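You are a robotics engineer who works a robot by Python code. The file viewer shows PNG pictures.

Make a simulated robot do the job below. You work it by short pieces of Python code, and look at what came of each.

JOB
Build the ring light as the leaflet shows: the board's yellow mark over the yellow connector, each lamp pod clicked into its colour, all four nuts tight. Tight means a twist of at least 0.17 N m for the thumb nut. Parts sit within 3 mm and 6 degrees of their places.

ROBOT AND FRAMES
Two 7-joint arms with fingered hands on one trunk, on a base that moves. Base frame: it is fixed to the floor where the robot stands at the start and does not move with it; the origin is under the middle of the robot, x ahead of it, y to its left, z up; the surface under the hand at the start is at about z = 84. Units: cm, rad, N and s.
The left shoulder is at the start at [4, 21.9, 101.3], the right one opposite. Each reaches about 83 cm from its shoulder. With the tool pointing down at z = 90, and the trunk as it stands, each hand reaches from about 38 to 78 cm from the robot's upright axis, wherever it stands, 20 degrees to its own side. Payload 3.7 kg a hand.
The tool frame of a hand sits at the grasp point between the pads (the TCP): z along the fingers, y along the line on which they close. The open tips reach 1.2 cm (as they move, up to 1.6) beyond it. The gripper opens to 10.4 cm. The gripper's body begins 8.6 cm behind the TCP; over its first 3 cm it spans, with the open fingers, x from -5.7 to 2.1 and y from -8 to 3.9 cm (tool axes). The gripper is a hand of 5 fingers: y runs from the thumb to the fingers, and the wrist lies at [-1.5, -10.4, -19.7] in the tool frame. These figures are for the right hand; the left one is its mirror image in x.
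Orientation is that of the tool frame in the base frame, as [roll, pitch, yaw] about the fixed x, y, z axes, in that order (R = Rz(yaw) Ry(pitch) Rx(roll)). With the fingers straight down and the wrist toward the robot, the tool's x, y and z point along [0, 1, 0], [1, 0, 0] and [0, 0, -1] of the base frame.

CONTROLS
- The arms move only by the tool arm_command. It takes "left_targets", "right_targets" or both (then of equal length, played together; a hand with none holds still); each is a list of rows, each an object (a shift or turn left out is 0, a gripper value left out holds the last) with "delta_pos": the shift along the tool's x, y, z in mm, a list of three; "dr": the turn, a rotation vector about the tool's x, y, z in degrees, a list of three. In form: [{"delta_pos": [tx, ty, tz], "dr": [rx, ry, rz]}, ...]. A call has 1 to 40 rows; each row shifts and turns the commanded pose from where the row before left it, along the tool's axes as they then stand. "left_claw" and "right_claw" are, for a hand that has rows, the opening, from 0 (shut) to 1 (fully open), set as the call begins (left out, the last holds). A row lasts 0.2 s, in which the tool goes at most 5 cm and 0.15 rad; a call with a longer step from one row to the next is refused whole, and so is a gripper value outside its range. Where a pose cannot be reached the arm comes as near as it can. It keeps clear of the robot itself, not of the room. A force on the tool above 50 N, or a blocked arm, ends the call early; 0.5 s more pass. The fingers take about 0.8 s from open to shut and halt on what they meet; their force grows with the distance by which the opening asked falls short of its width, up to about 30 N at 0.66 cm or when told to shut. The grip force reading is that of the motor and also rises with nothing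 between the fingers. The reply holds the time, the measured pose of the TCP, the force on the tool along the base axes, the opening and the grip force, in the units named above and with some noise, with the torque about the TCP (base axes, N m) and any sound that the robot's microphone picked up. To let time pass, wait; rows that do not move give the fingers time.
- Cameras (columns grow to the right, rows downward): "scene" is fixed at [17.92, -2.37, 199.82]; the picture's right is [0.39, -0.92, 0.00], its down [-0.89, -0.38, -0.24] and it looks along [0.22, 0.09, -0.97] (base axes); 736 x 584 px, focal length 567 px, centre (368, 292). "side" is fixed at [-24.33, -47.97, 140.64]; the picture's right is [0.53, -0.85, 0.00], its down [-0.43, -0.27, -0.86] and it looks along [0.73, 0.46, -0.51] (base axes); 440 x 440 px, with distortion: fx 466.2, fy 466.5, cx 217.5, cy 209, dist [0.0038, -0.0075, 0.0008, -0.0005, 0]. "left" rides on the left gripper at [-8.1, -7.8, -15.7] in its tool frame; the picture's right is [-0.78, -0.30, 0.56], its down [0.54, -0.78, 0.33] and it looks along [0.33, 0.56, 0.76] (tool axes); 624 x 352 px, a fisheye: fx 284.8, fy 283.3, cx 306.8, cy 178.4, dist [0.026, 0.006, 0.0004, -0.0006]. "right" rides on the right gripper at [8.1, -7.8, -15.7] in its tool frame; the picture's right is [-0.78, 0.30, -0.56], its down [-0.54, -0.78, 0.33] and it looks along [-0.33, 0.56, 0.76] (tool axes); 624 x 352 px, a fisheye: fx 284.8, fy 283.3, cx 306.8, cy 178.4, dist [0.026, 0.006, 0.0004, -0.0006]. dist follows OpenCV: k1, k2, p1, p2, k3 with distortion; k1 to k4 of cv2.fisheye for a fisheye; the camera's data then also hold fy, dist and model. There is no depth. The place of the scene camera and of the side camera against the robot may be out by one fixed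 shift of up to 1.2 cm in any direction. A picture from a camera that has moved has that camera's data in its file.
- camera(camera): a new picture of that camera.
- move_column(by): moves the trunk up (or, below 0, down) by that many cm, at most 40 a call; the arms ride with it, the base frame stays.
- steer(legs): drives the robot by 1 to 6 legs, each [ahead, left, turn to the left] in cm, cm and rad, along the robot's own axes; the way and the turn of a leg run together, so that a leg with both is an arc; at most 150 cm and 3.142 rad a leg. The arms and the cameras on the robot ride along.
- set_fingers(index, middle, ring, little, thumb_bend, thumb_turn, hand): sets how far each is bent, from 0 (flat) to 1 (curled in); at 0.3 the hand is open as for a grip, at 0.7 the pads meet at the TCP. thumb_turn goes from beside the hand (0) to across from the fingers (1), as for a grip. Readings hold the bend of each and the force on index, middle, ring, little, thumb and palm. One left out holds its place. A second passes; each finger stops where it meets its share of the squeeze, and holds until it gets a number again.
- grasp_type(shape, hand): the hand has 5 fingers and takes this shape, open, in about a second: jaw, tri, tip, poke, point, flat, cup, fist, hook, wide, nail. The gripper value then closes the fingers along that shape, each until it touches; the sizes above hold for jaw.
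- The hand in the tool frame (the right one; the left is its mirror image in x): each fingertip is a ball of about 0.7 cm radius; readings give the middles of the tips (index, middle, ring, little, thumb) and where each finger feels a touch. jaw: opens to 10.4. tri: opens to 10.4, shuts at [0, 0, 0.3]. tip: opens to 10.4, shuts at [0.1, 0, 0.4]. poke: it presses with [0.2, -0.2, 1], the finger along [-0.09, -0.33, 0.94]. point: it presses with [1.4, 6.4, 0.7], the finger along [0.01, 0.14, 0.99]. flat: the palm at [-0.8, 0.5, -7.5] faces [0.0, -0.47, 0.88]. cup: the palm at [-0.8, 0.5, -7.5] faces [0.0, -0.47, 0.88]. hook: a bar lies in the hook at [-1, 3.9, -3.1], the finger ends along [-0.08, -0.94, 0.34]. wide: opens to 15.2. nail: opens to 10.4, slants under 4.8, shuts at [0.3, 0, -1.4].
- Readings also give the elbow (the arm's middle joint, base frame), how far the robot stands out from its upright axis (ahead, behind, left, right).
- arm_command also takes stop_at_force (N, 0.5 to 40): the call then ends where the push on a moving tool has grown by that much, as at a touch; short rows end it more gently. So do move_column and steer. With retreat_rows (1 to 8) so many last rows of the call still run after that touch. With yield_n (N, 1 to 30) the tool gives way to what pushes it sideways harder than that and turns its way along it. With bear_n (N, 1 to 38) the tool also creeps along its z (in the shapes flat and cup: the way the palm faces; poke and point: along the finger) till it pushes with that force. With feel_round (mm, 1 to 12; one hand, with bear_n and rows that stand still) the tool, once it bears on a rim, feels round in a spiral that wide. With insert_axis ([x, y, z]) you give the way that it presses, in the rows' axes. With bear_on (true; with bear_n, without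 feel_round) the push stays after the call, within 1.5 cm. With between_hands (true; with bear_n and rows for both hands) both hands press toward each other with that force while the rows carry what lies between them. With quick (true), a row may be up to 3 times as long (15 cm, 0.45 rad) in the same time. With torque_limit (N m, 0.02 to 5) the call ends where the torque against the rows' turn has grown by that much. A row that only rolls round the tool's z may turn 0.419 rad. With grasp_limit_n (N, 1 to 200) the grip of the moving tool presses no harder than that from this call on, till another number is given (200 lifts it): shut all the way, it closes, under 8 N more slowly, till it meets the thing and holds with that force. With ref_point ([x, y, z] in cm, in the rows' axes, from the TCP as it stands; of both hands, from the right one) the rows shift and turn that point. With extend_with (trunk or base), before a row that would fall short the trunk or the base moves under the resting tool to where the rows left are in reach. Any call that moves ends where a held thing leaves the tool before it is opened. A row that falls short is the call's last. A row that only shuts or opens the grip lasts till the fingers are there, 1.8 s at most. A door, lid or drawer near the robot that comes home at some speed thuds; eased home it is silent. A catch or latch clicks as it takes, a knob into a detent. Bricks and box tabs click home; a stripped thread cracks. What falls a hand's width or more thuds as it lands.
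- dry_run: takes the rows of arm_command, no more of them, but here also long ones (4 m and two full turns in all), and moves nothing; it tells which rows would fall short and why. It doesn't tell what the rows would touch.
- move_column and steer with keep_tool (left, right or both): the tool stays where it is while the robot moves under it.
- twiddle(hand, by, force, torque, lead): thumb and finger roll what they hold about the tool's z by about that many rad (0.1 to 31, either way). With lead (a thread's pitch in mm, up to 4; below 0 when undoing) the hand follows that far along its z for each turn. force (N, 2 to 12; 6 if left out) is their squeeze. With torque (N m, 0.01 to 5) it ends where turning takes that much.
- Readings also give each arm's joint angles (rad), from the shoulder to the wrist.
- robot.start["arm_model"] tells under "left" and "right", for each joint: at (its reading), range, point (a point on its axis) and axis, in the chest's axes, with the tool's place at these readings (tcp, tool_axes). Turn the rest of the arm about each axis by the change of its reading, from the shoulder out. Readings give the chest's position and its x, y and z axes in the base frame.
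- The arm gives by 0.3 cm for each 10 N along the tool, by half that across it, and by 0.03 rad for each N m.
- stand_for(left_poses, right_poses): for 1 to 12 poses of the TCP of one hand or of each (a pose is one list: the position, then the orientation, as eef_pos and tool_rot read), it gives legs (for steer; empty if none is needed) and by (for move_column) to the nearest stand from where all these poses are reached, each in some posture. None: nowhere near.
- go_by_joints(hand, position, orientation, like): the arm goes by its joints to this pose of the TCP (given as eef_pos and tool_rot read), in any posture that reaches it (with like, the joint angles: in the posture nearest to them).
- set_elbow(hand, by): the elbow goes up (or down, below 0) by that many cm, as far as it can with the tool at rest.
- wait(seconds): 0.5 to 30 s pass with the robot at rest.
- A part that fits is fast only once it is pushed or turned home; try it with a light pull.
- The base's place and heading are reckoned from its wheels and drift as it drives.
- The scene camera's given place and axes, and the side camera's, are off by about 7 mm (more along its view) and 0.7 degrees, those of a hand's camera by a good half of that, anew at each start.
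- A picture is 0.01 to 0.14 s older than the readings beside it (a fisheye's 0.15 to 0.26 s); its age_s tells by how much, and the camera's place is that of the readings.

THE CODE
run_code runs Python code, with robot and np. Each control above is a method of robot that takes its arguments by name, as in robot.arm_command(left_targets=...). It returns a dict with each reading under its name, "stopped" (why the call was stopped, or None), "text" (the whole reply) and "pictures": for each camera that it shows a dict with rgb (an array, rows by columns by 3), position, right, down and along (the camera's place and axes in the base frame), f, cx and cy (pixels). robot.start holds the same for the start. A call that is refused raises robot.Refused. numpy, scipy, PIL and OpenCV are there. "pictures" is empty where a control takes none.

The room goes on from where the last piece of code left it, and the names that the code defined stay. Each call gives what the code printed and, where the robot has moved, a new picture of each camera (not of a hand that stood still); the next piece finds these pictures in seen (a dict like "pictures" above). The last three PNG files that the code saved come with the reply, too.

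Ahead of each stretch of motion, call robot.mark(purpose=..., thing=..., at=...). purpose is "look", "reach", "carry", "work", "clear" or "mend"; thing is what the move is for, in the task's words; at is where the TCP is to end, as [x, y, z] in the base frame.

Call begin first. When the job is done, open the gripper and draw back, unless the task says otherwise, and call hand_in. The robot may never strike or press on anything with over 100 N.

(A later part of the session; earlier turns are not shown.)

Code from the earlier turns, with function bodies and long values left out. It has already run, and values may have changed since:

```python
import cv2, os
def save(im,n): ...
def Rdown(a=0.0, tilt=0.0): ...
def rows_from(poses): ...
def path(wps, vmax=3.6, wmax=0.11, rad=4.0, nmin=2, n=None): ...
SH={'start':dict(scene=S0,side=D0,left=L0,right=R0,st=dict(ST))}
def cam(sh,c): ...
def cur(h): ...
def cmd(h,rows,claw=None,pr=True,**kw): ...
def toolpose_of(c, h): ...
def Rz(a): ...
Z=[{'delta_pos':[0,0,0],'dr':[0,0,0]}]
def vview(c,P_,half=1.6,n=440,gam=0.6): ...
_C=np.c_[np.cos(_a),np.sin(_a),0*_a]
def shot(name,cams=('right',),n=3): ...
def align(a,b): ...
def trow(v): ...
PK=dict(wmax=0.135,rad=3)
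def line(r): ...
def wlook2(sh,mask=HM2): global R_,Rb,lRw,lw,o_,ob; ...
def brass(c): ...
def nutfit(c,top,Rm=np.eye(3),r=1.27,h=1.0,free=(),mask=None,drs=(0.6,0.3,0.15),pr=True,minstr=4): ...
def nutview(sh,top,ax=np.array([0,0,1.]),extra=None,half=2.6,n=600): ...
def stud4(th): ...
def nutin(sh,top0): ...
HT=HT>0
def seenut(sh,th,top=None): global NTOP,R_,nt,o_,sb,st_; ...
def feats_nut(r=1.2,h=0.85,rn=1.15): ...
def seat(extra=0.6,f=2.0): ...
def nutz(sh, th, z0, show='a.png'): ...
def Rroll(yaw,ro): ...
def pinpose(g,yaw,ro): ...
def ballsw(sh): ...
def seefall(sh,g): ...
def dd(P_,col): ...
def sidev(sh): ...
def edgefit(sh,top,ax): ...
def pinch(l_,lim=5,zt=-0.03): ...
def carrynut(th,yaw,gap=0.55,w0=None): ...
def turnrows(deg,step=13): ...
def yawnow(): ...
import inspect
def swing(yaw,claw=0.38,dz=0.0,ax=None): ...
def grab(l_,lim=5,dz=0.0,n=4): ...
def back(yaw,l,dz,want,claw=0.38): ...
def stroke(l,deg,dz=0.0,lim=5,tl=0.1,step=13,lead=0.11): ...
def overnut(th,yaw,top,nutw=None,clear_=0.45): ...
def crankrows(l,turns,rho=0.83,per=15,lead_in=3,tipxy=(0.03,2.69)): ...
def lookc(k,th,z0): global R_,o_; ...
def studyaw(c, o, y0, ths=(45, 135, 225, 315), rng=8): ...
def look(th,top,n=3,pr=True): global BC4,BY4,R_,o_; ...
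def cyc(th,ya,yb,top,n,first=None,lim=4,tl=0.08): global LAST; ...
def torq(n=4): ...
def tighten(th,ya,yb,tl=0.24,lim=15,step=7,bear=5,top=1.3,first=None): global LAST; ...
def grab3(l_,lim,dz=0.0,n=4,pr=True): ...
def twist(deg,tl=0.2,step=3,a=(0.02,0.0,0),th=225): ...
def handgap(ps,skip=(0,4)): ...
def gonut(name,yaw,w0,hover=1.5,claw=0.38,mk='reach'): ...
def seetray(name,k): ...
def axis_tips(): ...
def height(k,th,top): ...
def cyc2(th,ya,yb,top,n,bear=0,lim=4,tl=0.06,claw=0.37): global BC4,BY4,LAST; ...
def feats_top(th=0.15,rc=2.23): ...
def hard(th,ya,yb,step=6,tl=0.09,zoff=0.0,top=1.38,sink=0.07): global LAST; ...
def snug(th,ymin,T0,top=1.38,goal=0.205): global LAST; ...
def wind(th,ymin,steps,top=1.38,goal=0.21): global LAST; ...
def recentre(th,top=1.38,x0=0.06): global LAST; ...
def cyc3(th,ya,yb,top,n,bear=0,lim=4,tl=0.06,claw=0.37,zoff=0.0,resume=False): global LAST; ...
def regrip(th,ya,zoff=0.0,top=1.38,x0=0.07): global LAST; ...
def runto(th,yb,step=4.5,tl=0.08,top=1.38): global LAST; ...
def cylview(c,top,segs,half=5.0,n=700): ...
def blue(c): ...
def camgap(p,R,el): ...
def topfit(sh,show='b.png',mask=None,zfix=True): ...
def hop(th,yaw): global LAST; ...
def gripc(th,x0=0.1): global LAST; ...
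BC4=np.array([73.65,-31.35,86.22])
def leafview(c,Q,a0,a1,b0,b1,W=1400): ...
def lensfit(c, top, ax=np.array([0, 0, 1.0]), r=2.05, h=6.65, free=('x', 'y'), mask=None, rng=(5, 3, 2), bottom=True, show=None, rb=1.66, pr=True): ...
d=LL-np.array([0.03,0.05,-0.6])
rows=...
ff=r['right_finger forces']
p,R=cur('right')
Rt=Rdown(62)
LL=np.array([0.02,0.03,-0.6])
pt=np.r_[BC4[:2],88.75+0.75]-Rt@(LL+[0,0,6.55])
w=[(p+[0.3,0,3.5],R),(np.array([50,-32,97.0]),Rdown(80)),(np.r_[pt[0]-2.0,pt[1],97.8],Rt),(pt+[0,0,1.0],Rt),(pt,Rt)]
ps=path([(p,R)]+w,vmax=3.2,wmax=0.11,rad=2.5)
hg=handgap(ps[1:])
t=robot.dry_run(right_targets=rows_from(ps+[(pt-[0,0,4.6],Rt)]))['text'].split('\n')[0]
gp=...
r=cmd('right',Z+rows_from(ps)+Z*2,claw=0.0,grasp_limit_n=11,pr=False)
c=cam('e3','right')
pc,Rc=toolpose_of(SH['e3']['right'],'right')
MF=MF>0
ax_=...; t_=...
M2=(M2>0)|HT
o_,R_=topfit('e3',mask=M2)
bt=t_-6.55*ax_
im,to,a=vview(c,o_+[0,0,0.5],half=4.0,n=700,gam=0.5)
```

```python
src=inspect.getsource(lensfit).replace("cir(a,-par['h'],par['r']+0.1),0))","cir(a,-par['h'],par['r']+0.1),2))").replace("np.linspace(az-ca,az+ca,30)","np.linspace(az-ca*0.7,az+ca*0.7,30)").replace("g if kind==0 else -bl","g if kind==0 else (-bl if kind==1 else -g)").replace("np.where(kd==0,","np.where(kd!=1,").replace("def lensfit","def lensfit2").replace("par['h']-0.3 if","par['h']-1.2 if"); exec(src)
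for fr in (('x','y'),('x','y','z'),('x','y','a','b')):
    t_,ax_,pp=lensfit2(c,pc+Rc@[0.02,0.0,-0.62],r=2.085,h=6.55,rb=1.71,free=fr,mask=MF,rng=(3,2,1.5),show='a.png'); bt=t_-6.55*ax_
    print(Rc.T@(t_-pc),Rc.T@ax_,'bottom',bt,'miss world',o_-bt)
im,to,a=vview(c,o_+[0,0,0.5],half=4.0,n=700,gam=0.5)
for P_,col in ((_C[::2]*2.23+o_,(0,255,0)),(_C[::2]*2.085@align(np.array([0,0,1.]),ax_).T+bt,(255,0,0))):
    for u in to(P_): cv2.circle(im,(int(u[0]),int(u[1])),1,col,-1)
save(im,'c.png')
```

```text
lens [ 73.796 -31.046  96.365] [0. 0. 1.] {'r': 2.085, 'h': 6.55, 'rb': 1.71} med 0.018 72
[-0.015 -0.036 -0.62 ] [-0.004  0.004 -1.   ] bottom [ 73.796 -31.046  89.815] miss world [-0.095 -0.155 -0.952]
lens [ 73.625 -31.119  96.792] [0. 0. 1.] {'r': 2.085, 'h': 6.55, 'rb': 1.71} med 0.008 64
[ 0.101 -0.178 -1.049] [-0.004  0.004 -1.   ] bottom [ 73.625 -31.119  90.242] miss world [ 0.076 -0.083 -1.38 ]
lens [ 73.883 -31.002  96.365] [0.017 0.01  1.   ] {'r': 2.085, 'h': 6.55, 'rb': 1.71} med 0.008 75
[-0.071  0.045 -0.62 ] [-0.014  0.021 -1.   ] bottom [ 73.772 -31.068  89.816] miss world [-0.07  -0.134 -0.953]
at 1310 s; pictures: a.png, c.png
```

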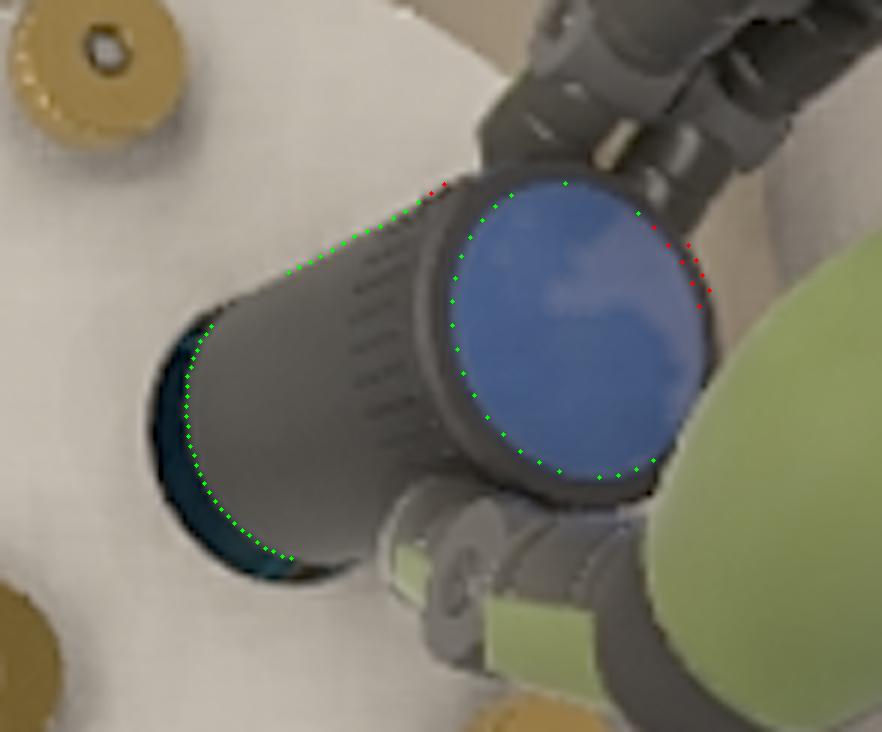

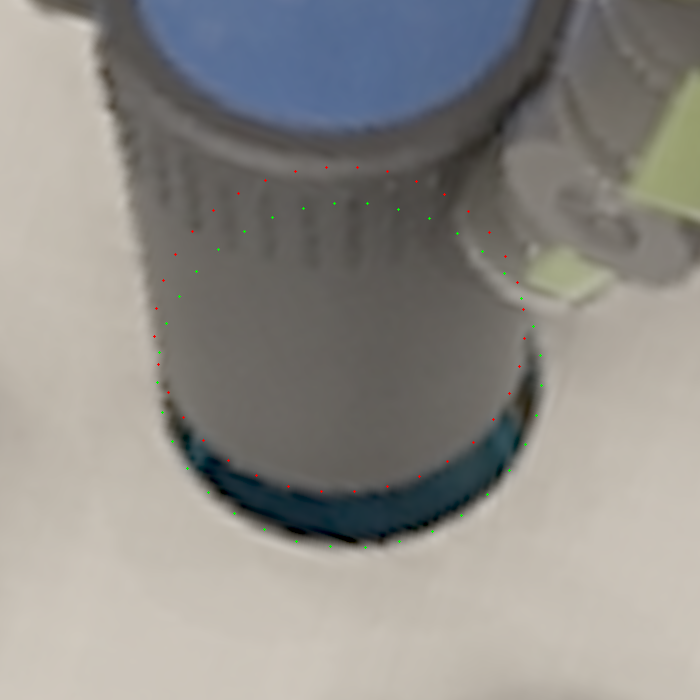

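```python
p,R=cur('right'); m=R.T@np.array([-0.06,-0.13,0]); dn=R.T@np.array([0,0,-1.])
robot.mark(purpose='carry',thing='lens',at=[float(v) for v in p+[-0.06,-0.13,-4.9]])
rows=[trow(m*0.5+dn*0.25)]*2+[trow(dn*0.2)]*5+[trow(dn*0.28)]*7+[trow(dn*0.2)]*8
r=cmd('right',rows,stop_at_force=3.0,pr=False); line(r); print(r['right_fingertips'],r.get('right_touch'),r['right_ft_torque'],'down %.2f'%(p[2]-r['right_eef_pos'][2]))
c=shot('e4',n=4); pc,Rc=toolpose_of(SH['e4']['right'],'right'); o_,R_=topfit('e4',mask=M2,show=None)
im,to,a=vview(c,o_+[0,0,1.0],half=5.0,n=800,gam=0.5)
for u in to(_C[::2]*2.23+o_): cv2.circle(im,(int(u[0]),int(u[1])),1,(0,255,0),-1)
save(im,'a.png'); print('hole in tool',Rc.T@(o_-pc))
```

```text
t 1314.8 [73.48, -31.26, 90.68] gap 3.49 ff [5.2, 6.3, 0.1, 0.0, 10.2, 0.0] F [0.5, -0.1, -2.1] stop None []
[[0.98, 2.24, 0.37], [-0.91, 2.34, 0.39], [-2.44, -0.34, -6.56], [-3.67, -0.53, -7.12], [0.05, -2.71, 0.3]] [[0.7, 1.84, 0.42], [-0.68, 1.85, 0.4], None, None, [0.14, -2.12, 0.28]] [0.03, -0.06, -0.01] down 5.01
top [ 73.623 -31.215  88.572] 0.009 88 92
hole in tool [-0.127 -0.038  2.1  ]
at 1315 s; pictures: scene, right, side, a.png
```

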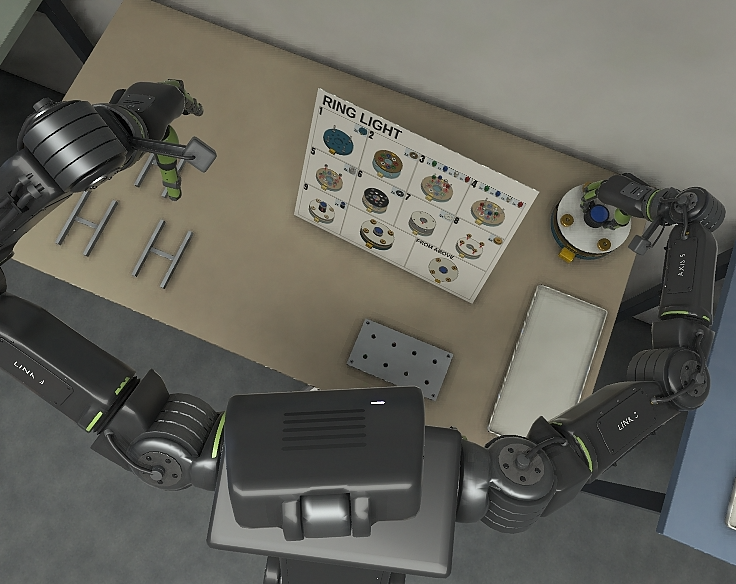

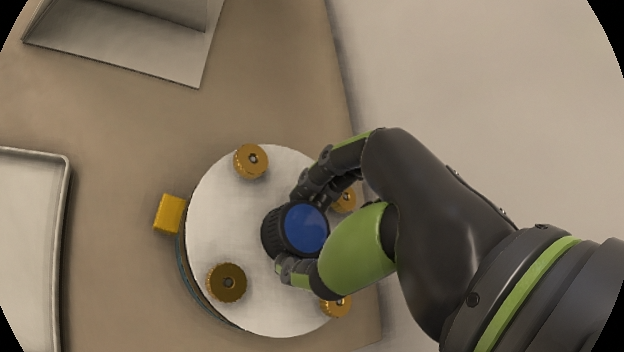

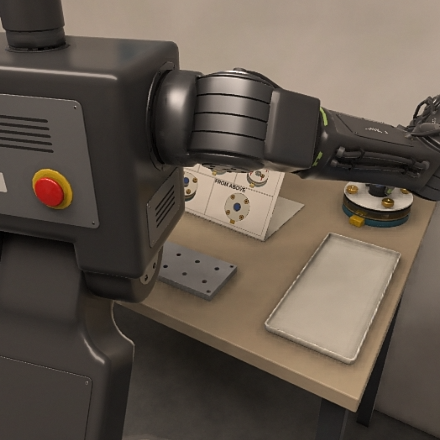

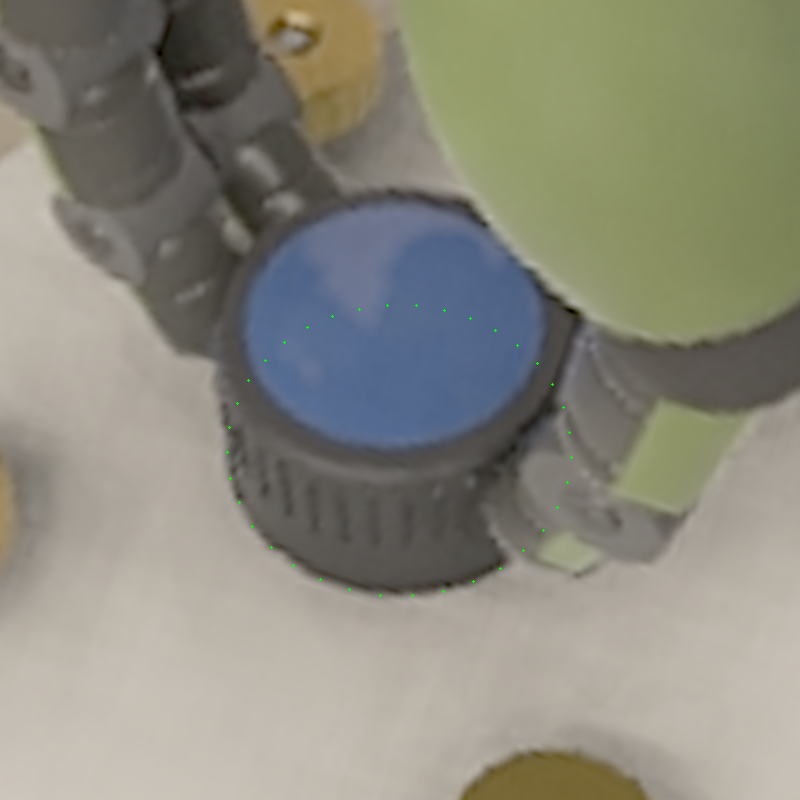

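```python
p,R=cur('right'); dn=R.T@np.array([0,0,-1.]); robot.mark(purpose='work',thing='lens',at=[float(v) for v in p-[0,0,0.3]])
r=cmd('right',[trow(dn*0.08)]*8+Z,stop_at_force=4.5,pr=False); line(r); print(r.get('right_touch'),r['right_ft_torque'],'down %.2f'%(p[2]-r['right_eef_pos'][2]))
def lensseat(k):
    c=shot(k,n=4); pc,Rc=toolpose_of(SH[k]['right'],'right'); o,Rm=topfit(k,mask=M2,show=None)
    t_,ax_,pp=lensfit(c,np.r_[o[:2],o[2]+2.5],r=2.085,h=6.55,rb=1.71,free=('x','y','z'),mask=MF,rng=(4,2,1.5),bottom=False,show='a.png')
    v=t_-c['position']; s=((o-c['position'])[:2]@v[:2])/(v[:2]@v[:2]); q=c['position']+s*v
    print('free fit: top over disc %.2f'%(t_[2]-o[2]),'off',(t_-o)[:2],'| on the axis: %.2f'%(q[2]-o[2]),'side %.2f'%np.linalg.norm((q-o)[:2]),'disc in tool',Rc.T@(o-pc))
lensseat('e5')
```

```text
t 1316.8 [73.46, -31.35, 90.59] gap 3.49 ff [5.2, 5.9, 0.1, 0.0, 10.7, 0.0] F [0.8, 0.4, 0.3] stop stopped in row 7 (right hand): the force on the tool changed by as much as was asked; the commanded pose now lies on the row's line, as far along as the tool got []
[[0.78, 1.8, 0.35], [-0.67, 1.84, 0.43], None, None, [0.06, -2.17, 0.33]] [0.0, -0.02, 0.0] down 0.09
top [ 73.726 -31.243  88.819] 0.01 86 91
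lens [ 73.467 -31.251  91.479] [0. 0. 1.] {'r': 2.085, 'h': 6.55, 'rb': 1.71} med 0.016 39
free fit: top over disc 2.66 off [-0.259 -0.009] | on the axis: 2.32 side 0.06 disc in tool [-0.09  -0.026  1.712]
at 1317 s; pictures: scene, side, a.png
```

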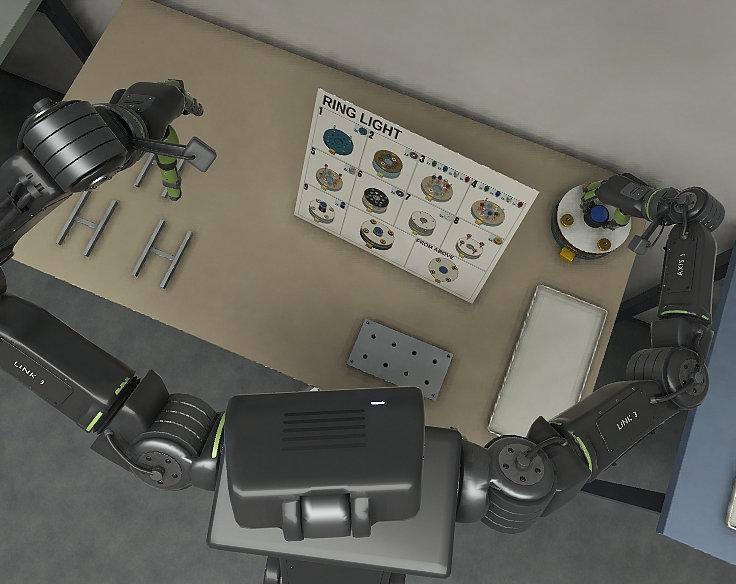

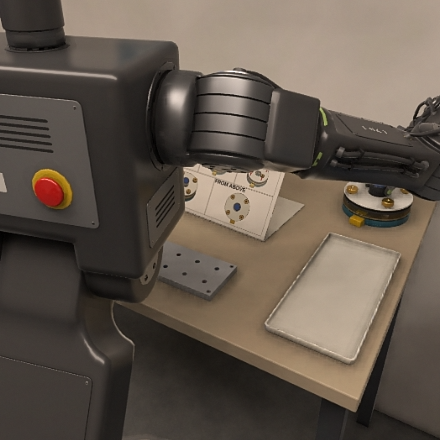

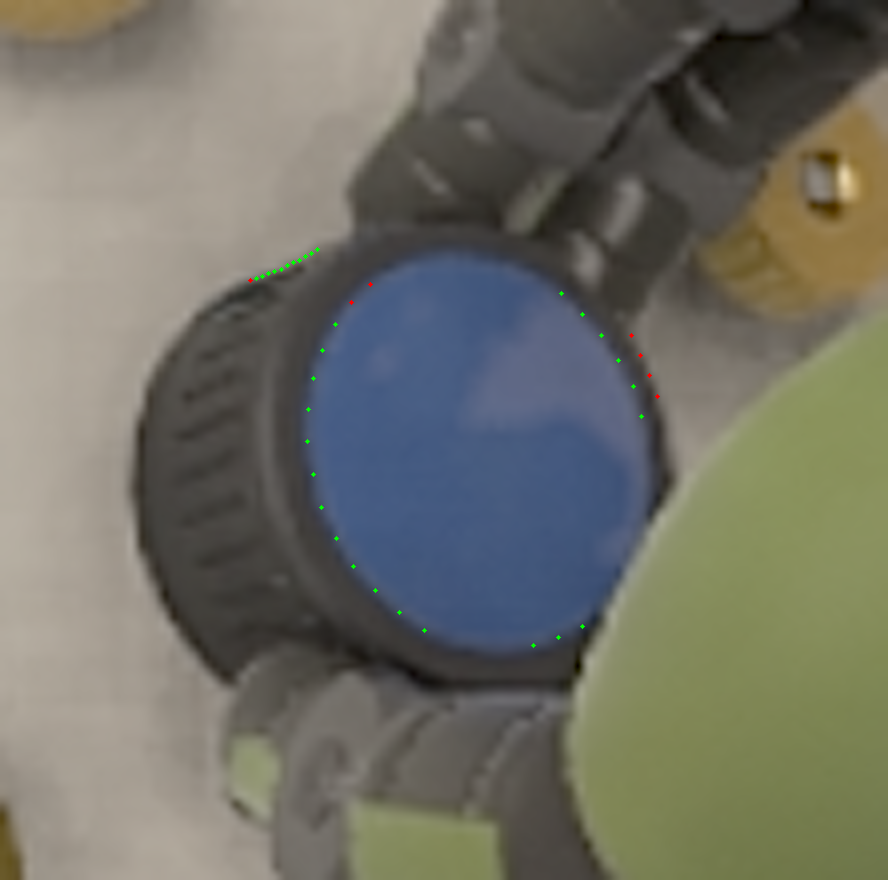

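```python
p,R=cur('right'); robot.mark(purpose='work',thing='lens',at=[float(v) for v in p-[0,0,0.1]])
r=cmd('right',Z*6,claw=0.0,grasp_limit_n=15,bear_n=6,pr=False); line(r); print(r.get('right_touch'),r['right_ft_torque'],'down %.2f'%(p[2]-r['right_eef_pos'][2]))
lensseat('e6')
```

```text
t 1318.2 [73.42, -31.36, 90.55] gap 3.42 ff [6.7, 8.0, 0.0, 0.1, 14.3, 0.0] F [1.66, -0.82, 3.19] stop None []
[[0.63, 1.84, 0.47], [-0.83, 1.89, 0.45], None, None, [-0.04, -1.98, 0.34]] [-0.03, -0.03, 0.04] down 0.04
top [ 73.686 -31.328  88.737] 0.011 89 91
lens [ 73.508 -31.325  91.339] [0. 0. 1.] {'r': 2.085, 'h': 6.55, 'rb': 1.71} med 0.017 36
free fit: top over disc 2.60 off [-0.178  0.003] | on the axis: 2.38 side 0.05 disc in tool [-0.12  -0.016  1.688]
at 1318 s; pictures: scene, side, a.png
```

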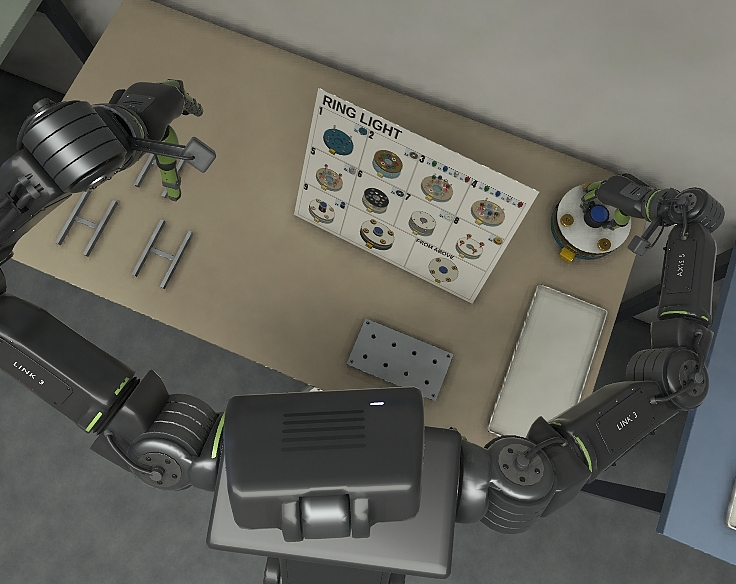

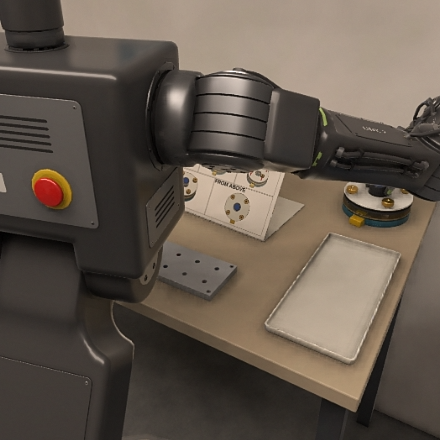

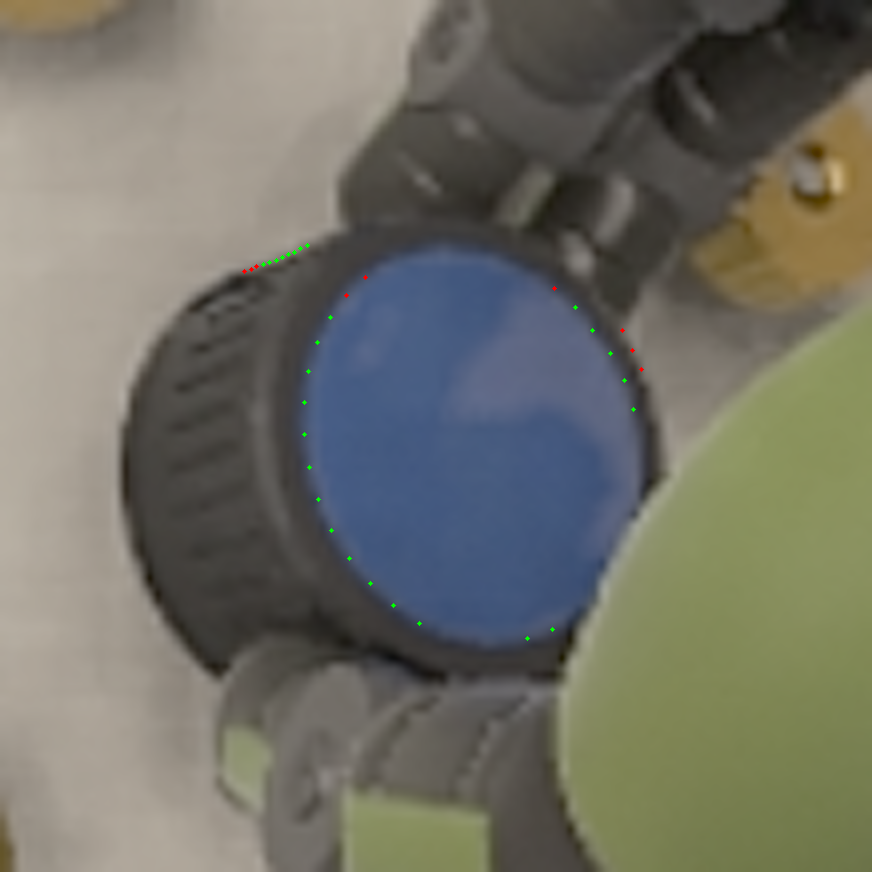

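```python
p,R=cur('right'); p1=p+[0,0,5.0]; p2=np.array([56,-36,103.0]); 
ps=path([(p,R),(p1,R)],vmax=2.0,wmax=0.11); ps2=path([(p1,R),(p2,Rdown(66))],**PK); t=robot.dry_run(right_targets=rows_from(ps+ps2[1:]))['text'].split('\n')[0]; print(handgap(ps2),t); assert t.startswith('every')
robot.mark(purpose='clear',thing='lens',at=[float(v) for v in p2])
r=cmd('right',Z*2+rows_from(ps),claw=0.56,pr=False); line(r); print(r.get('right_touch'))
c=shot('f1',n=5)
r=cmd('right',rows_from(ps2),claw=1.0,grasp_limit_n=200,pr=False); line(r)
shot('f2',cams=('right','scene','side'),n=6)
c=cam('f1','right'); o,Rm=topfit('f1',mask=M2,show=None)
t_,ax_,pp=lensfit(c,np.r_[o[:2],o[2]+2.4],r=2.085,h=6.55,rb=1.71,free=('x','y','z'),rng=(3,2,1.5),bottom=False)
v=t_-c['position']; s=((o-c['position'])[:2]@v[:2])/(v[:2]@v[:2]); q=c['position']+s*v; print('lens over disc %.2f'%(q[2]-o[2]),'side %.2f'%np.linalg.norm((q-o)[:2]))
ims=[vview(cam(k,cn),o+[0,0,-1.0],half=11,n=500,gam=0.75)[0] for k,cn in (('f1','right'),('f2','scene'),('f2','side'))]; save(np.hstack(ims),'a.png')
```

```text
{'table': 11.8, 'stack': 5.7, 'studs': 4.9, 'conn': 10.7, 'tray': 14.3, 'lens': 25.5, 'leaf': 14.4, 'wall': 10.1} every row is in reach
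t 1321.7 [73.54, -31.39, 95.15] gap 5.83 ff [0.0, 0.1, 0.0, 0.0, 0.0, 0.0] F [0.5, 0.1, 0.0] stop None []
None
t 1323.7 [56.18, -35.94, 102.73] gap 9.84 ff [0.1, 0.1, 0.0, 0.1, 0.0, 0.0] F [-1.1, 0.2, 0.2] stop None []
top [ 73.736 -31.275  88.927] 0.014 104 112
lens [ 73.702 -31.356  91.329] [0. 0. 1.] {'r': 2.085, 'h': 6.55, 'rb': 1.71} med 0.035 101
lens over disc 2.31 side 0.07
at 1324 s; pictures: scene, right, side, a.png
```

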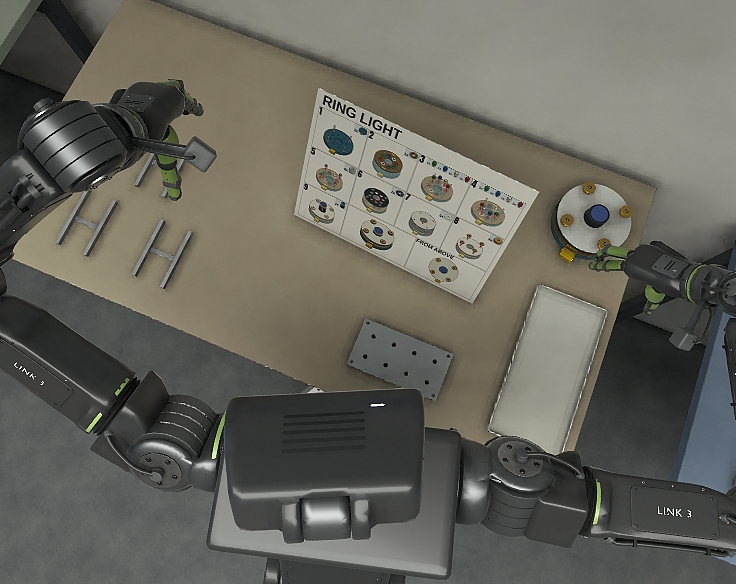

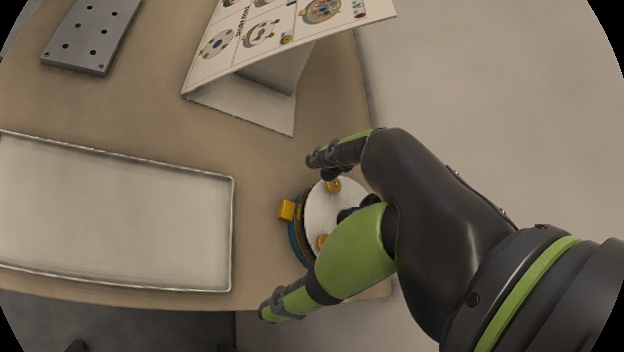

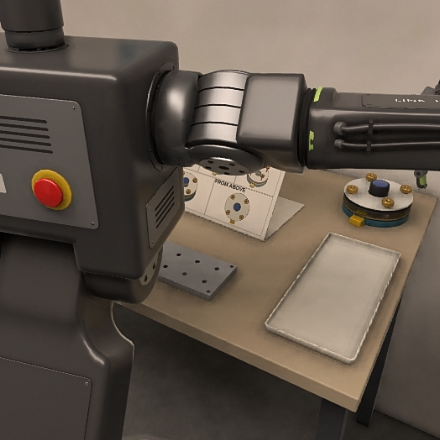

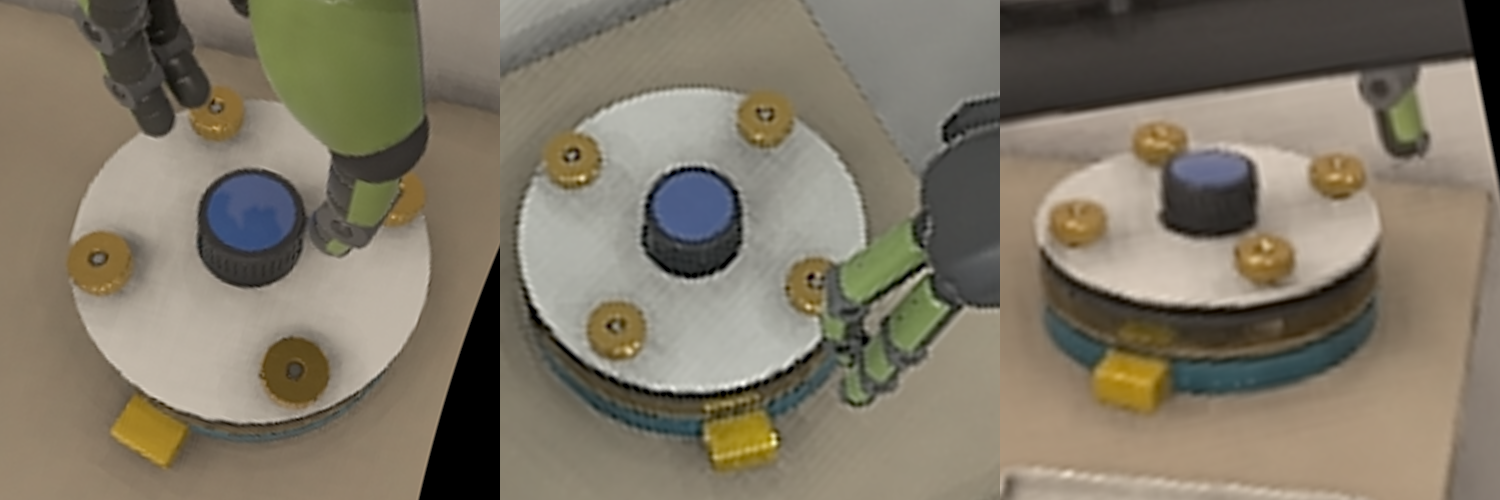

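Request:
hand_in()

```text
Handed in.
```

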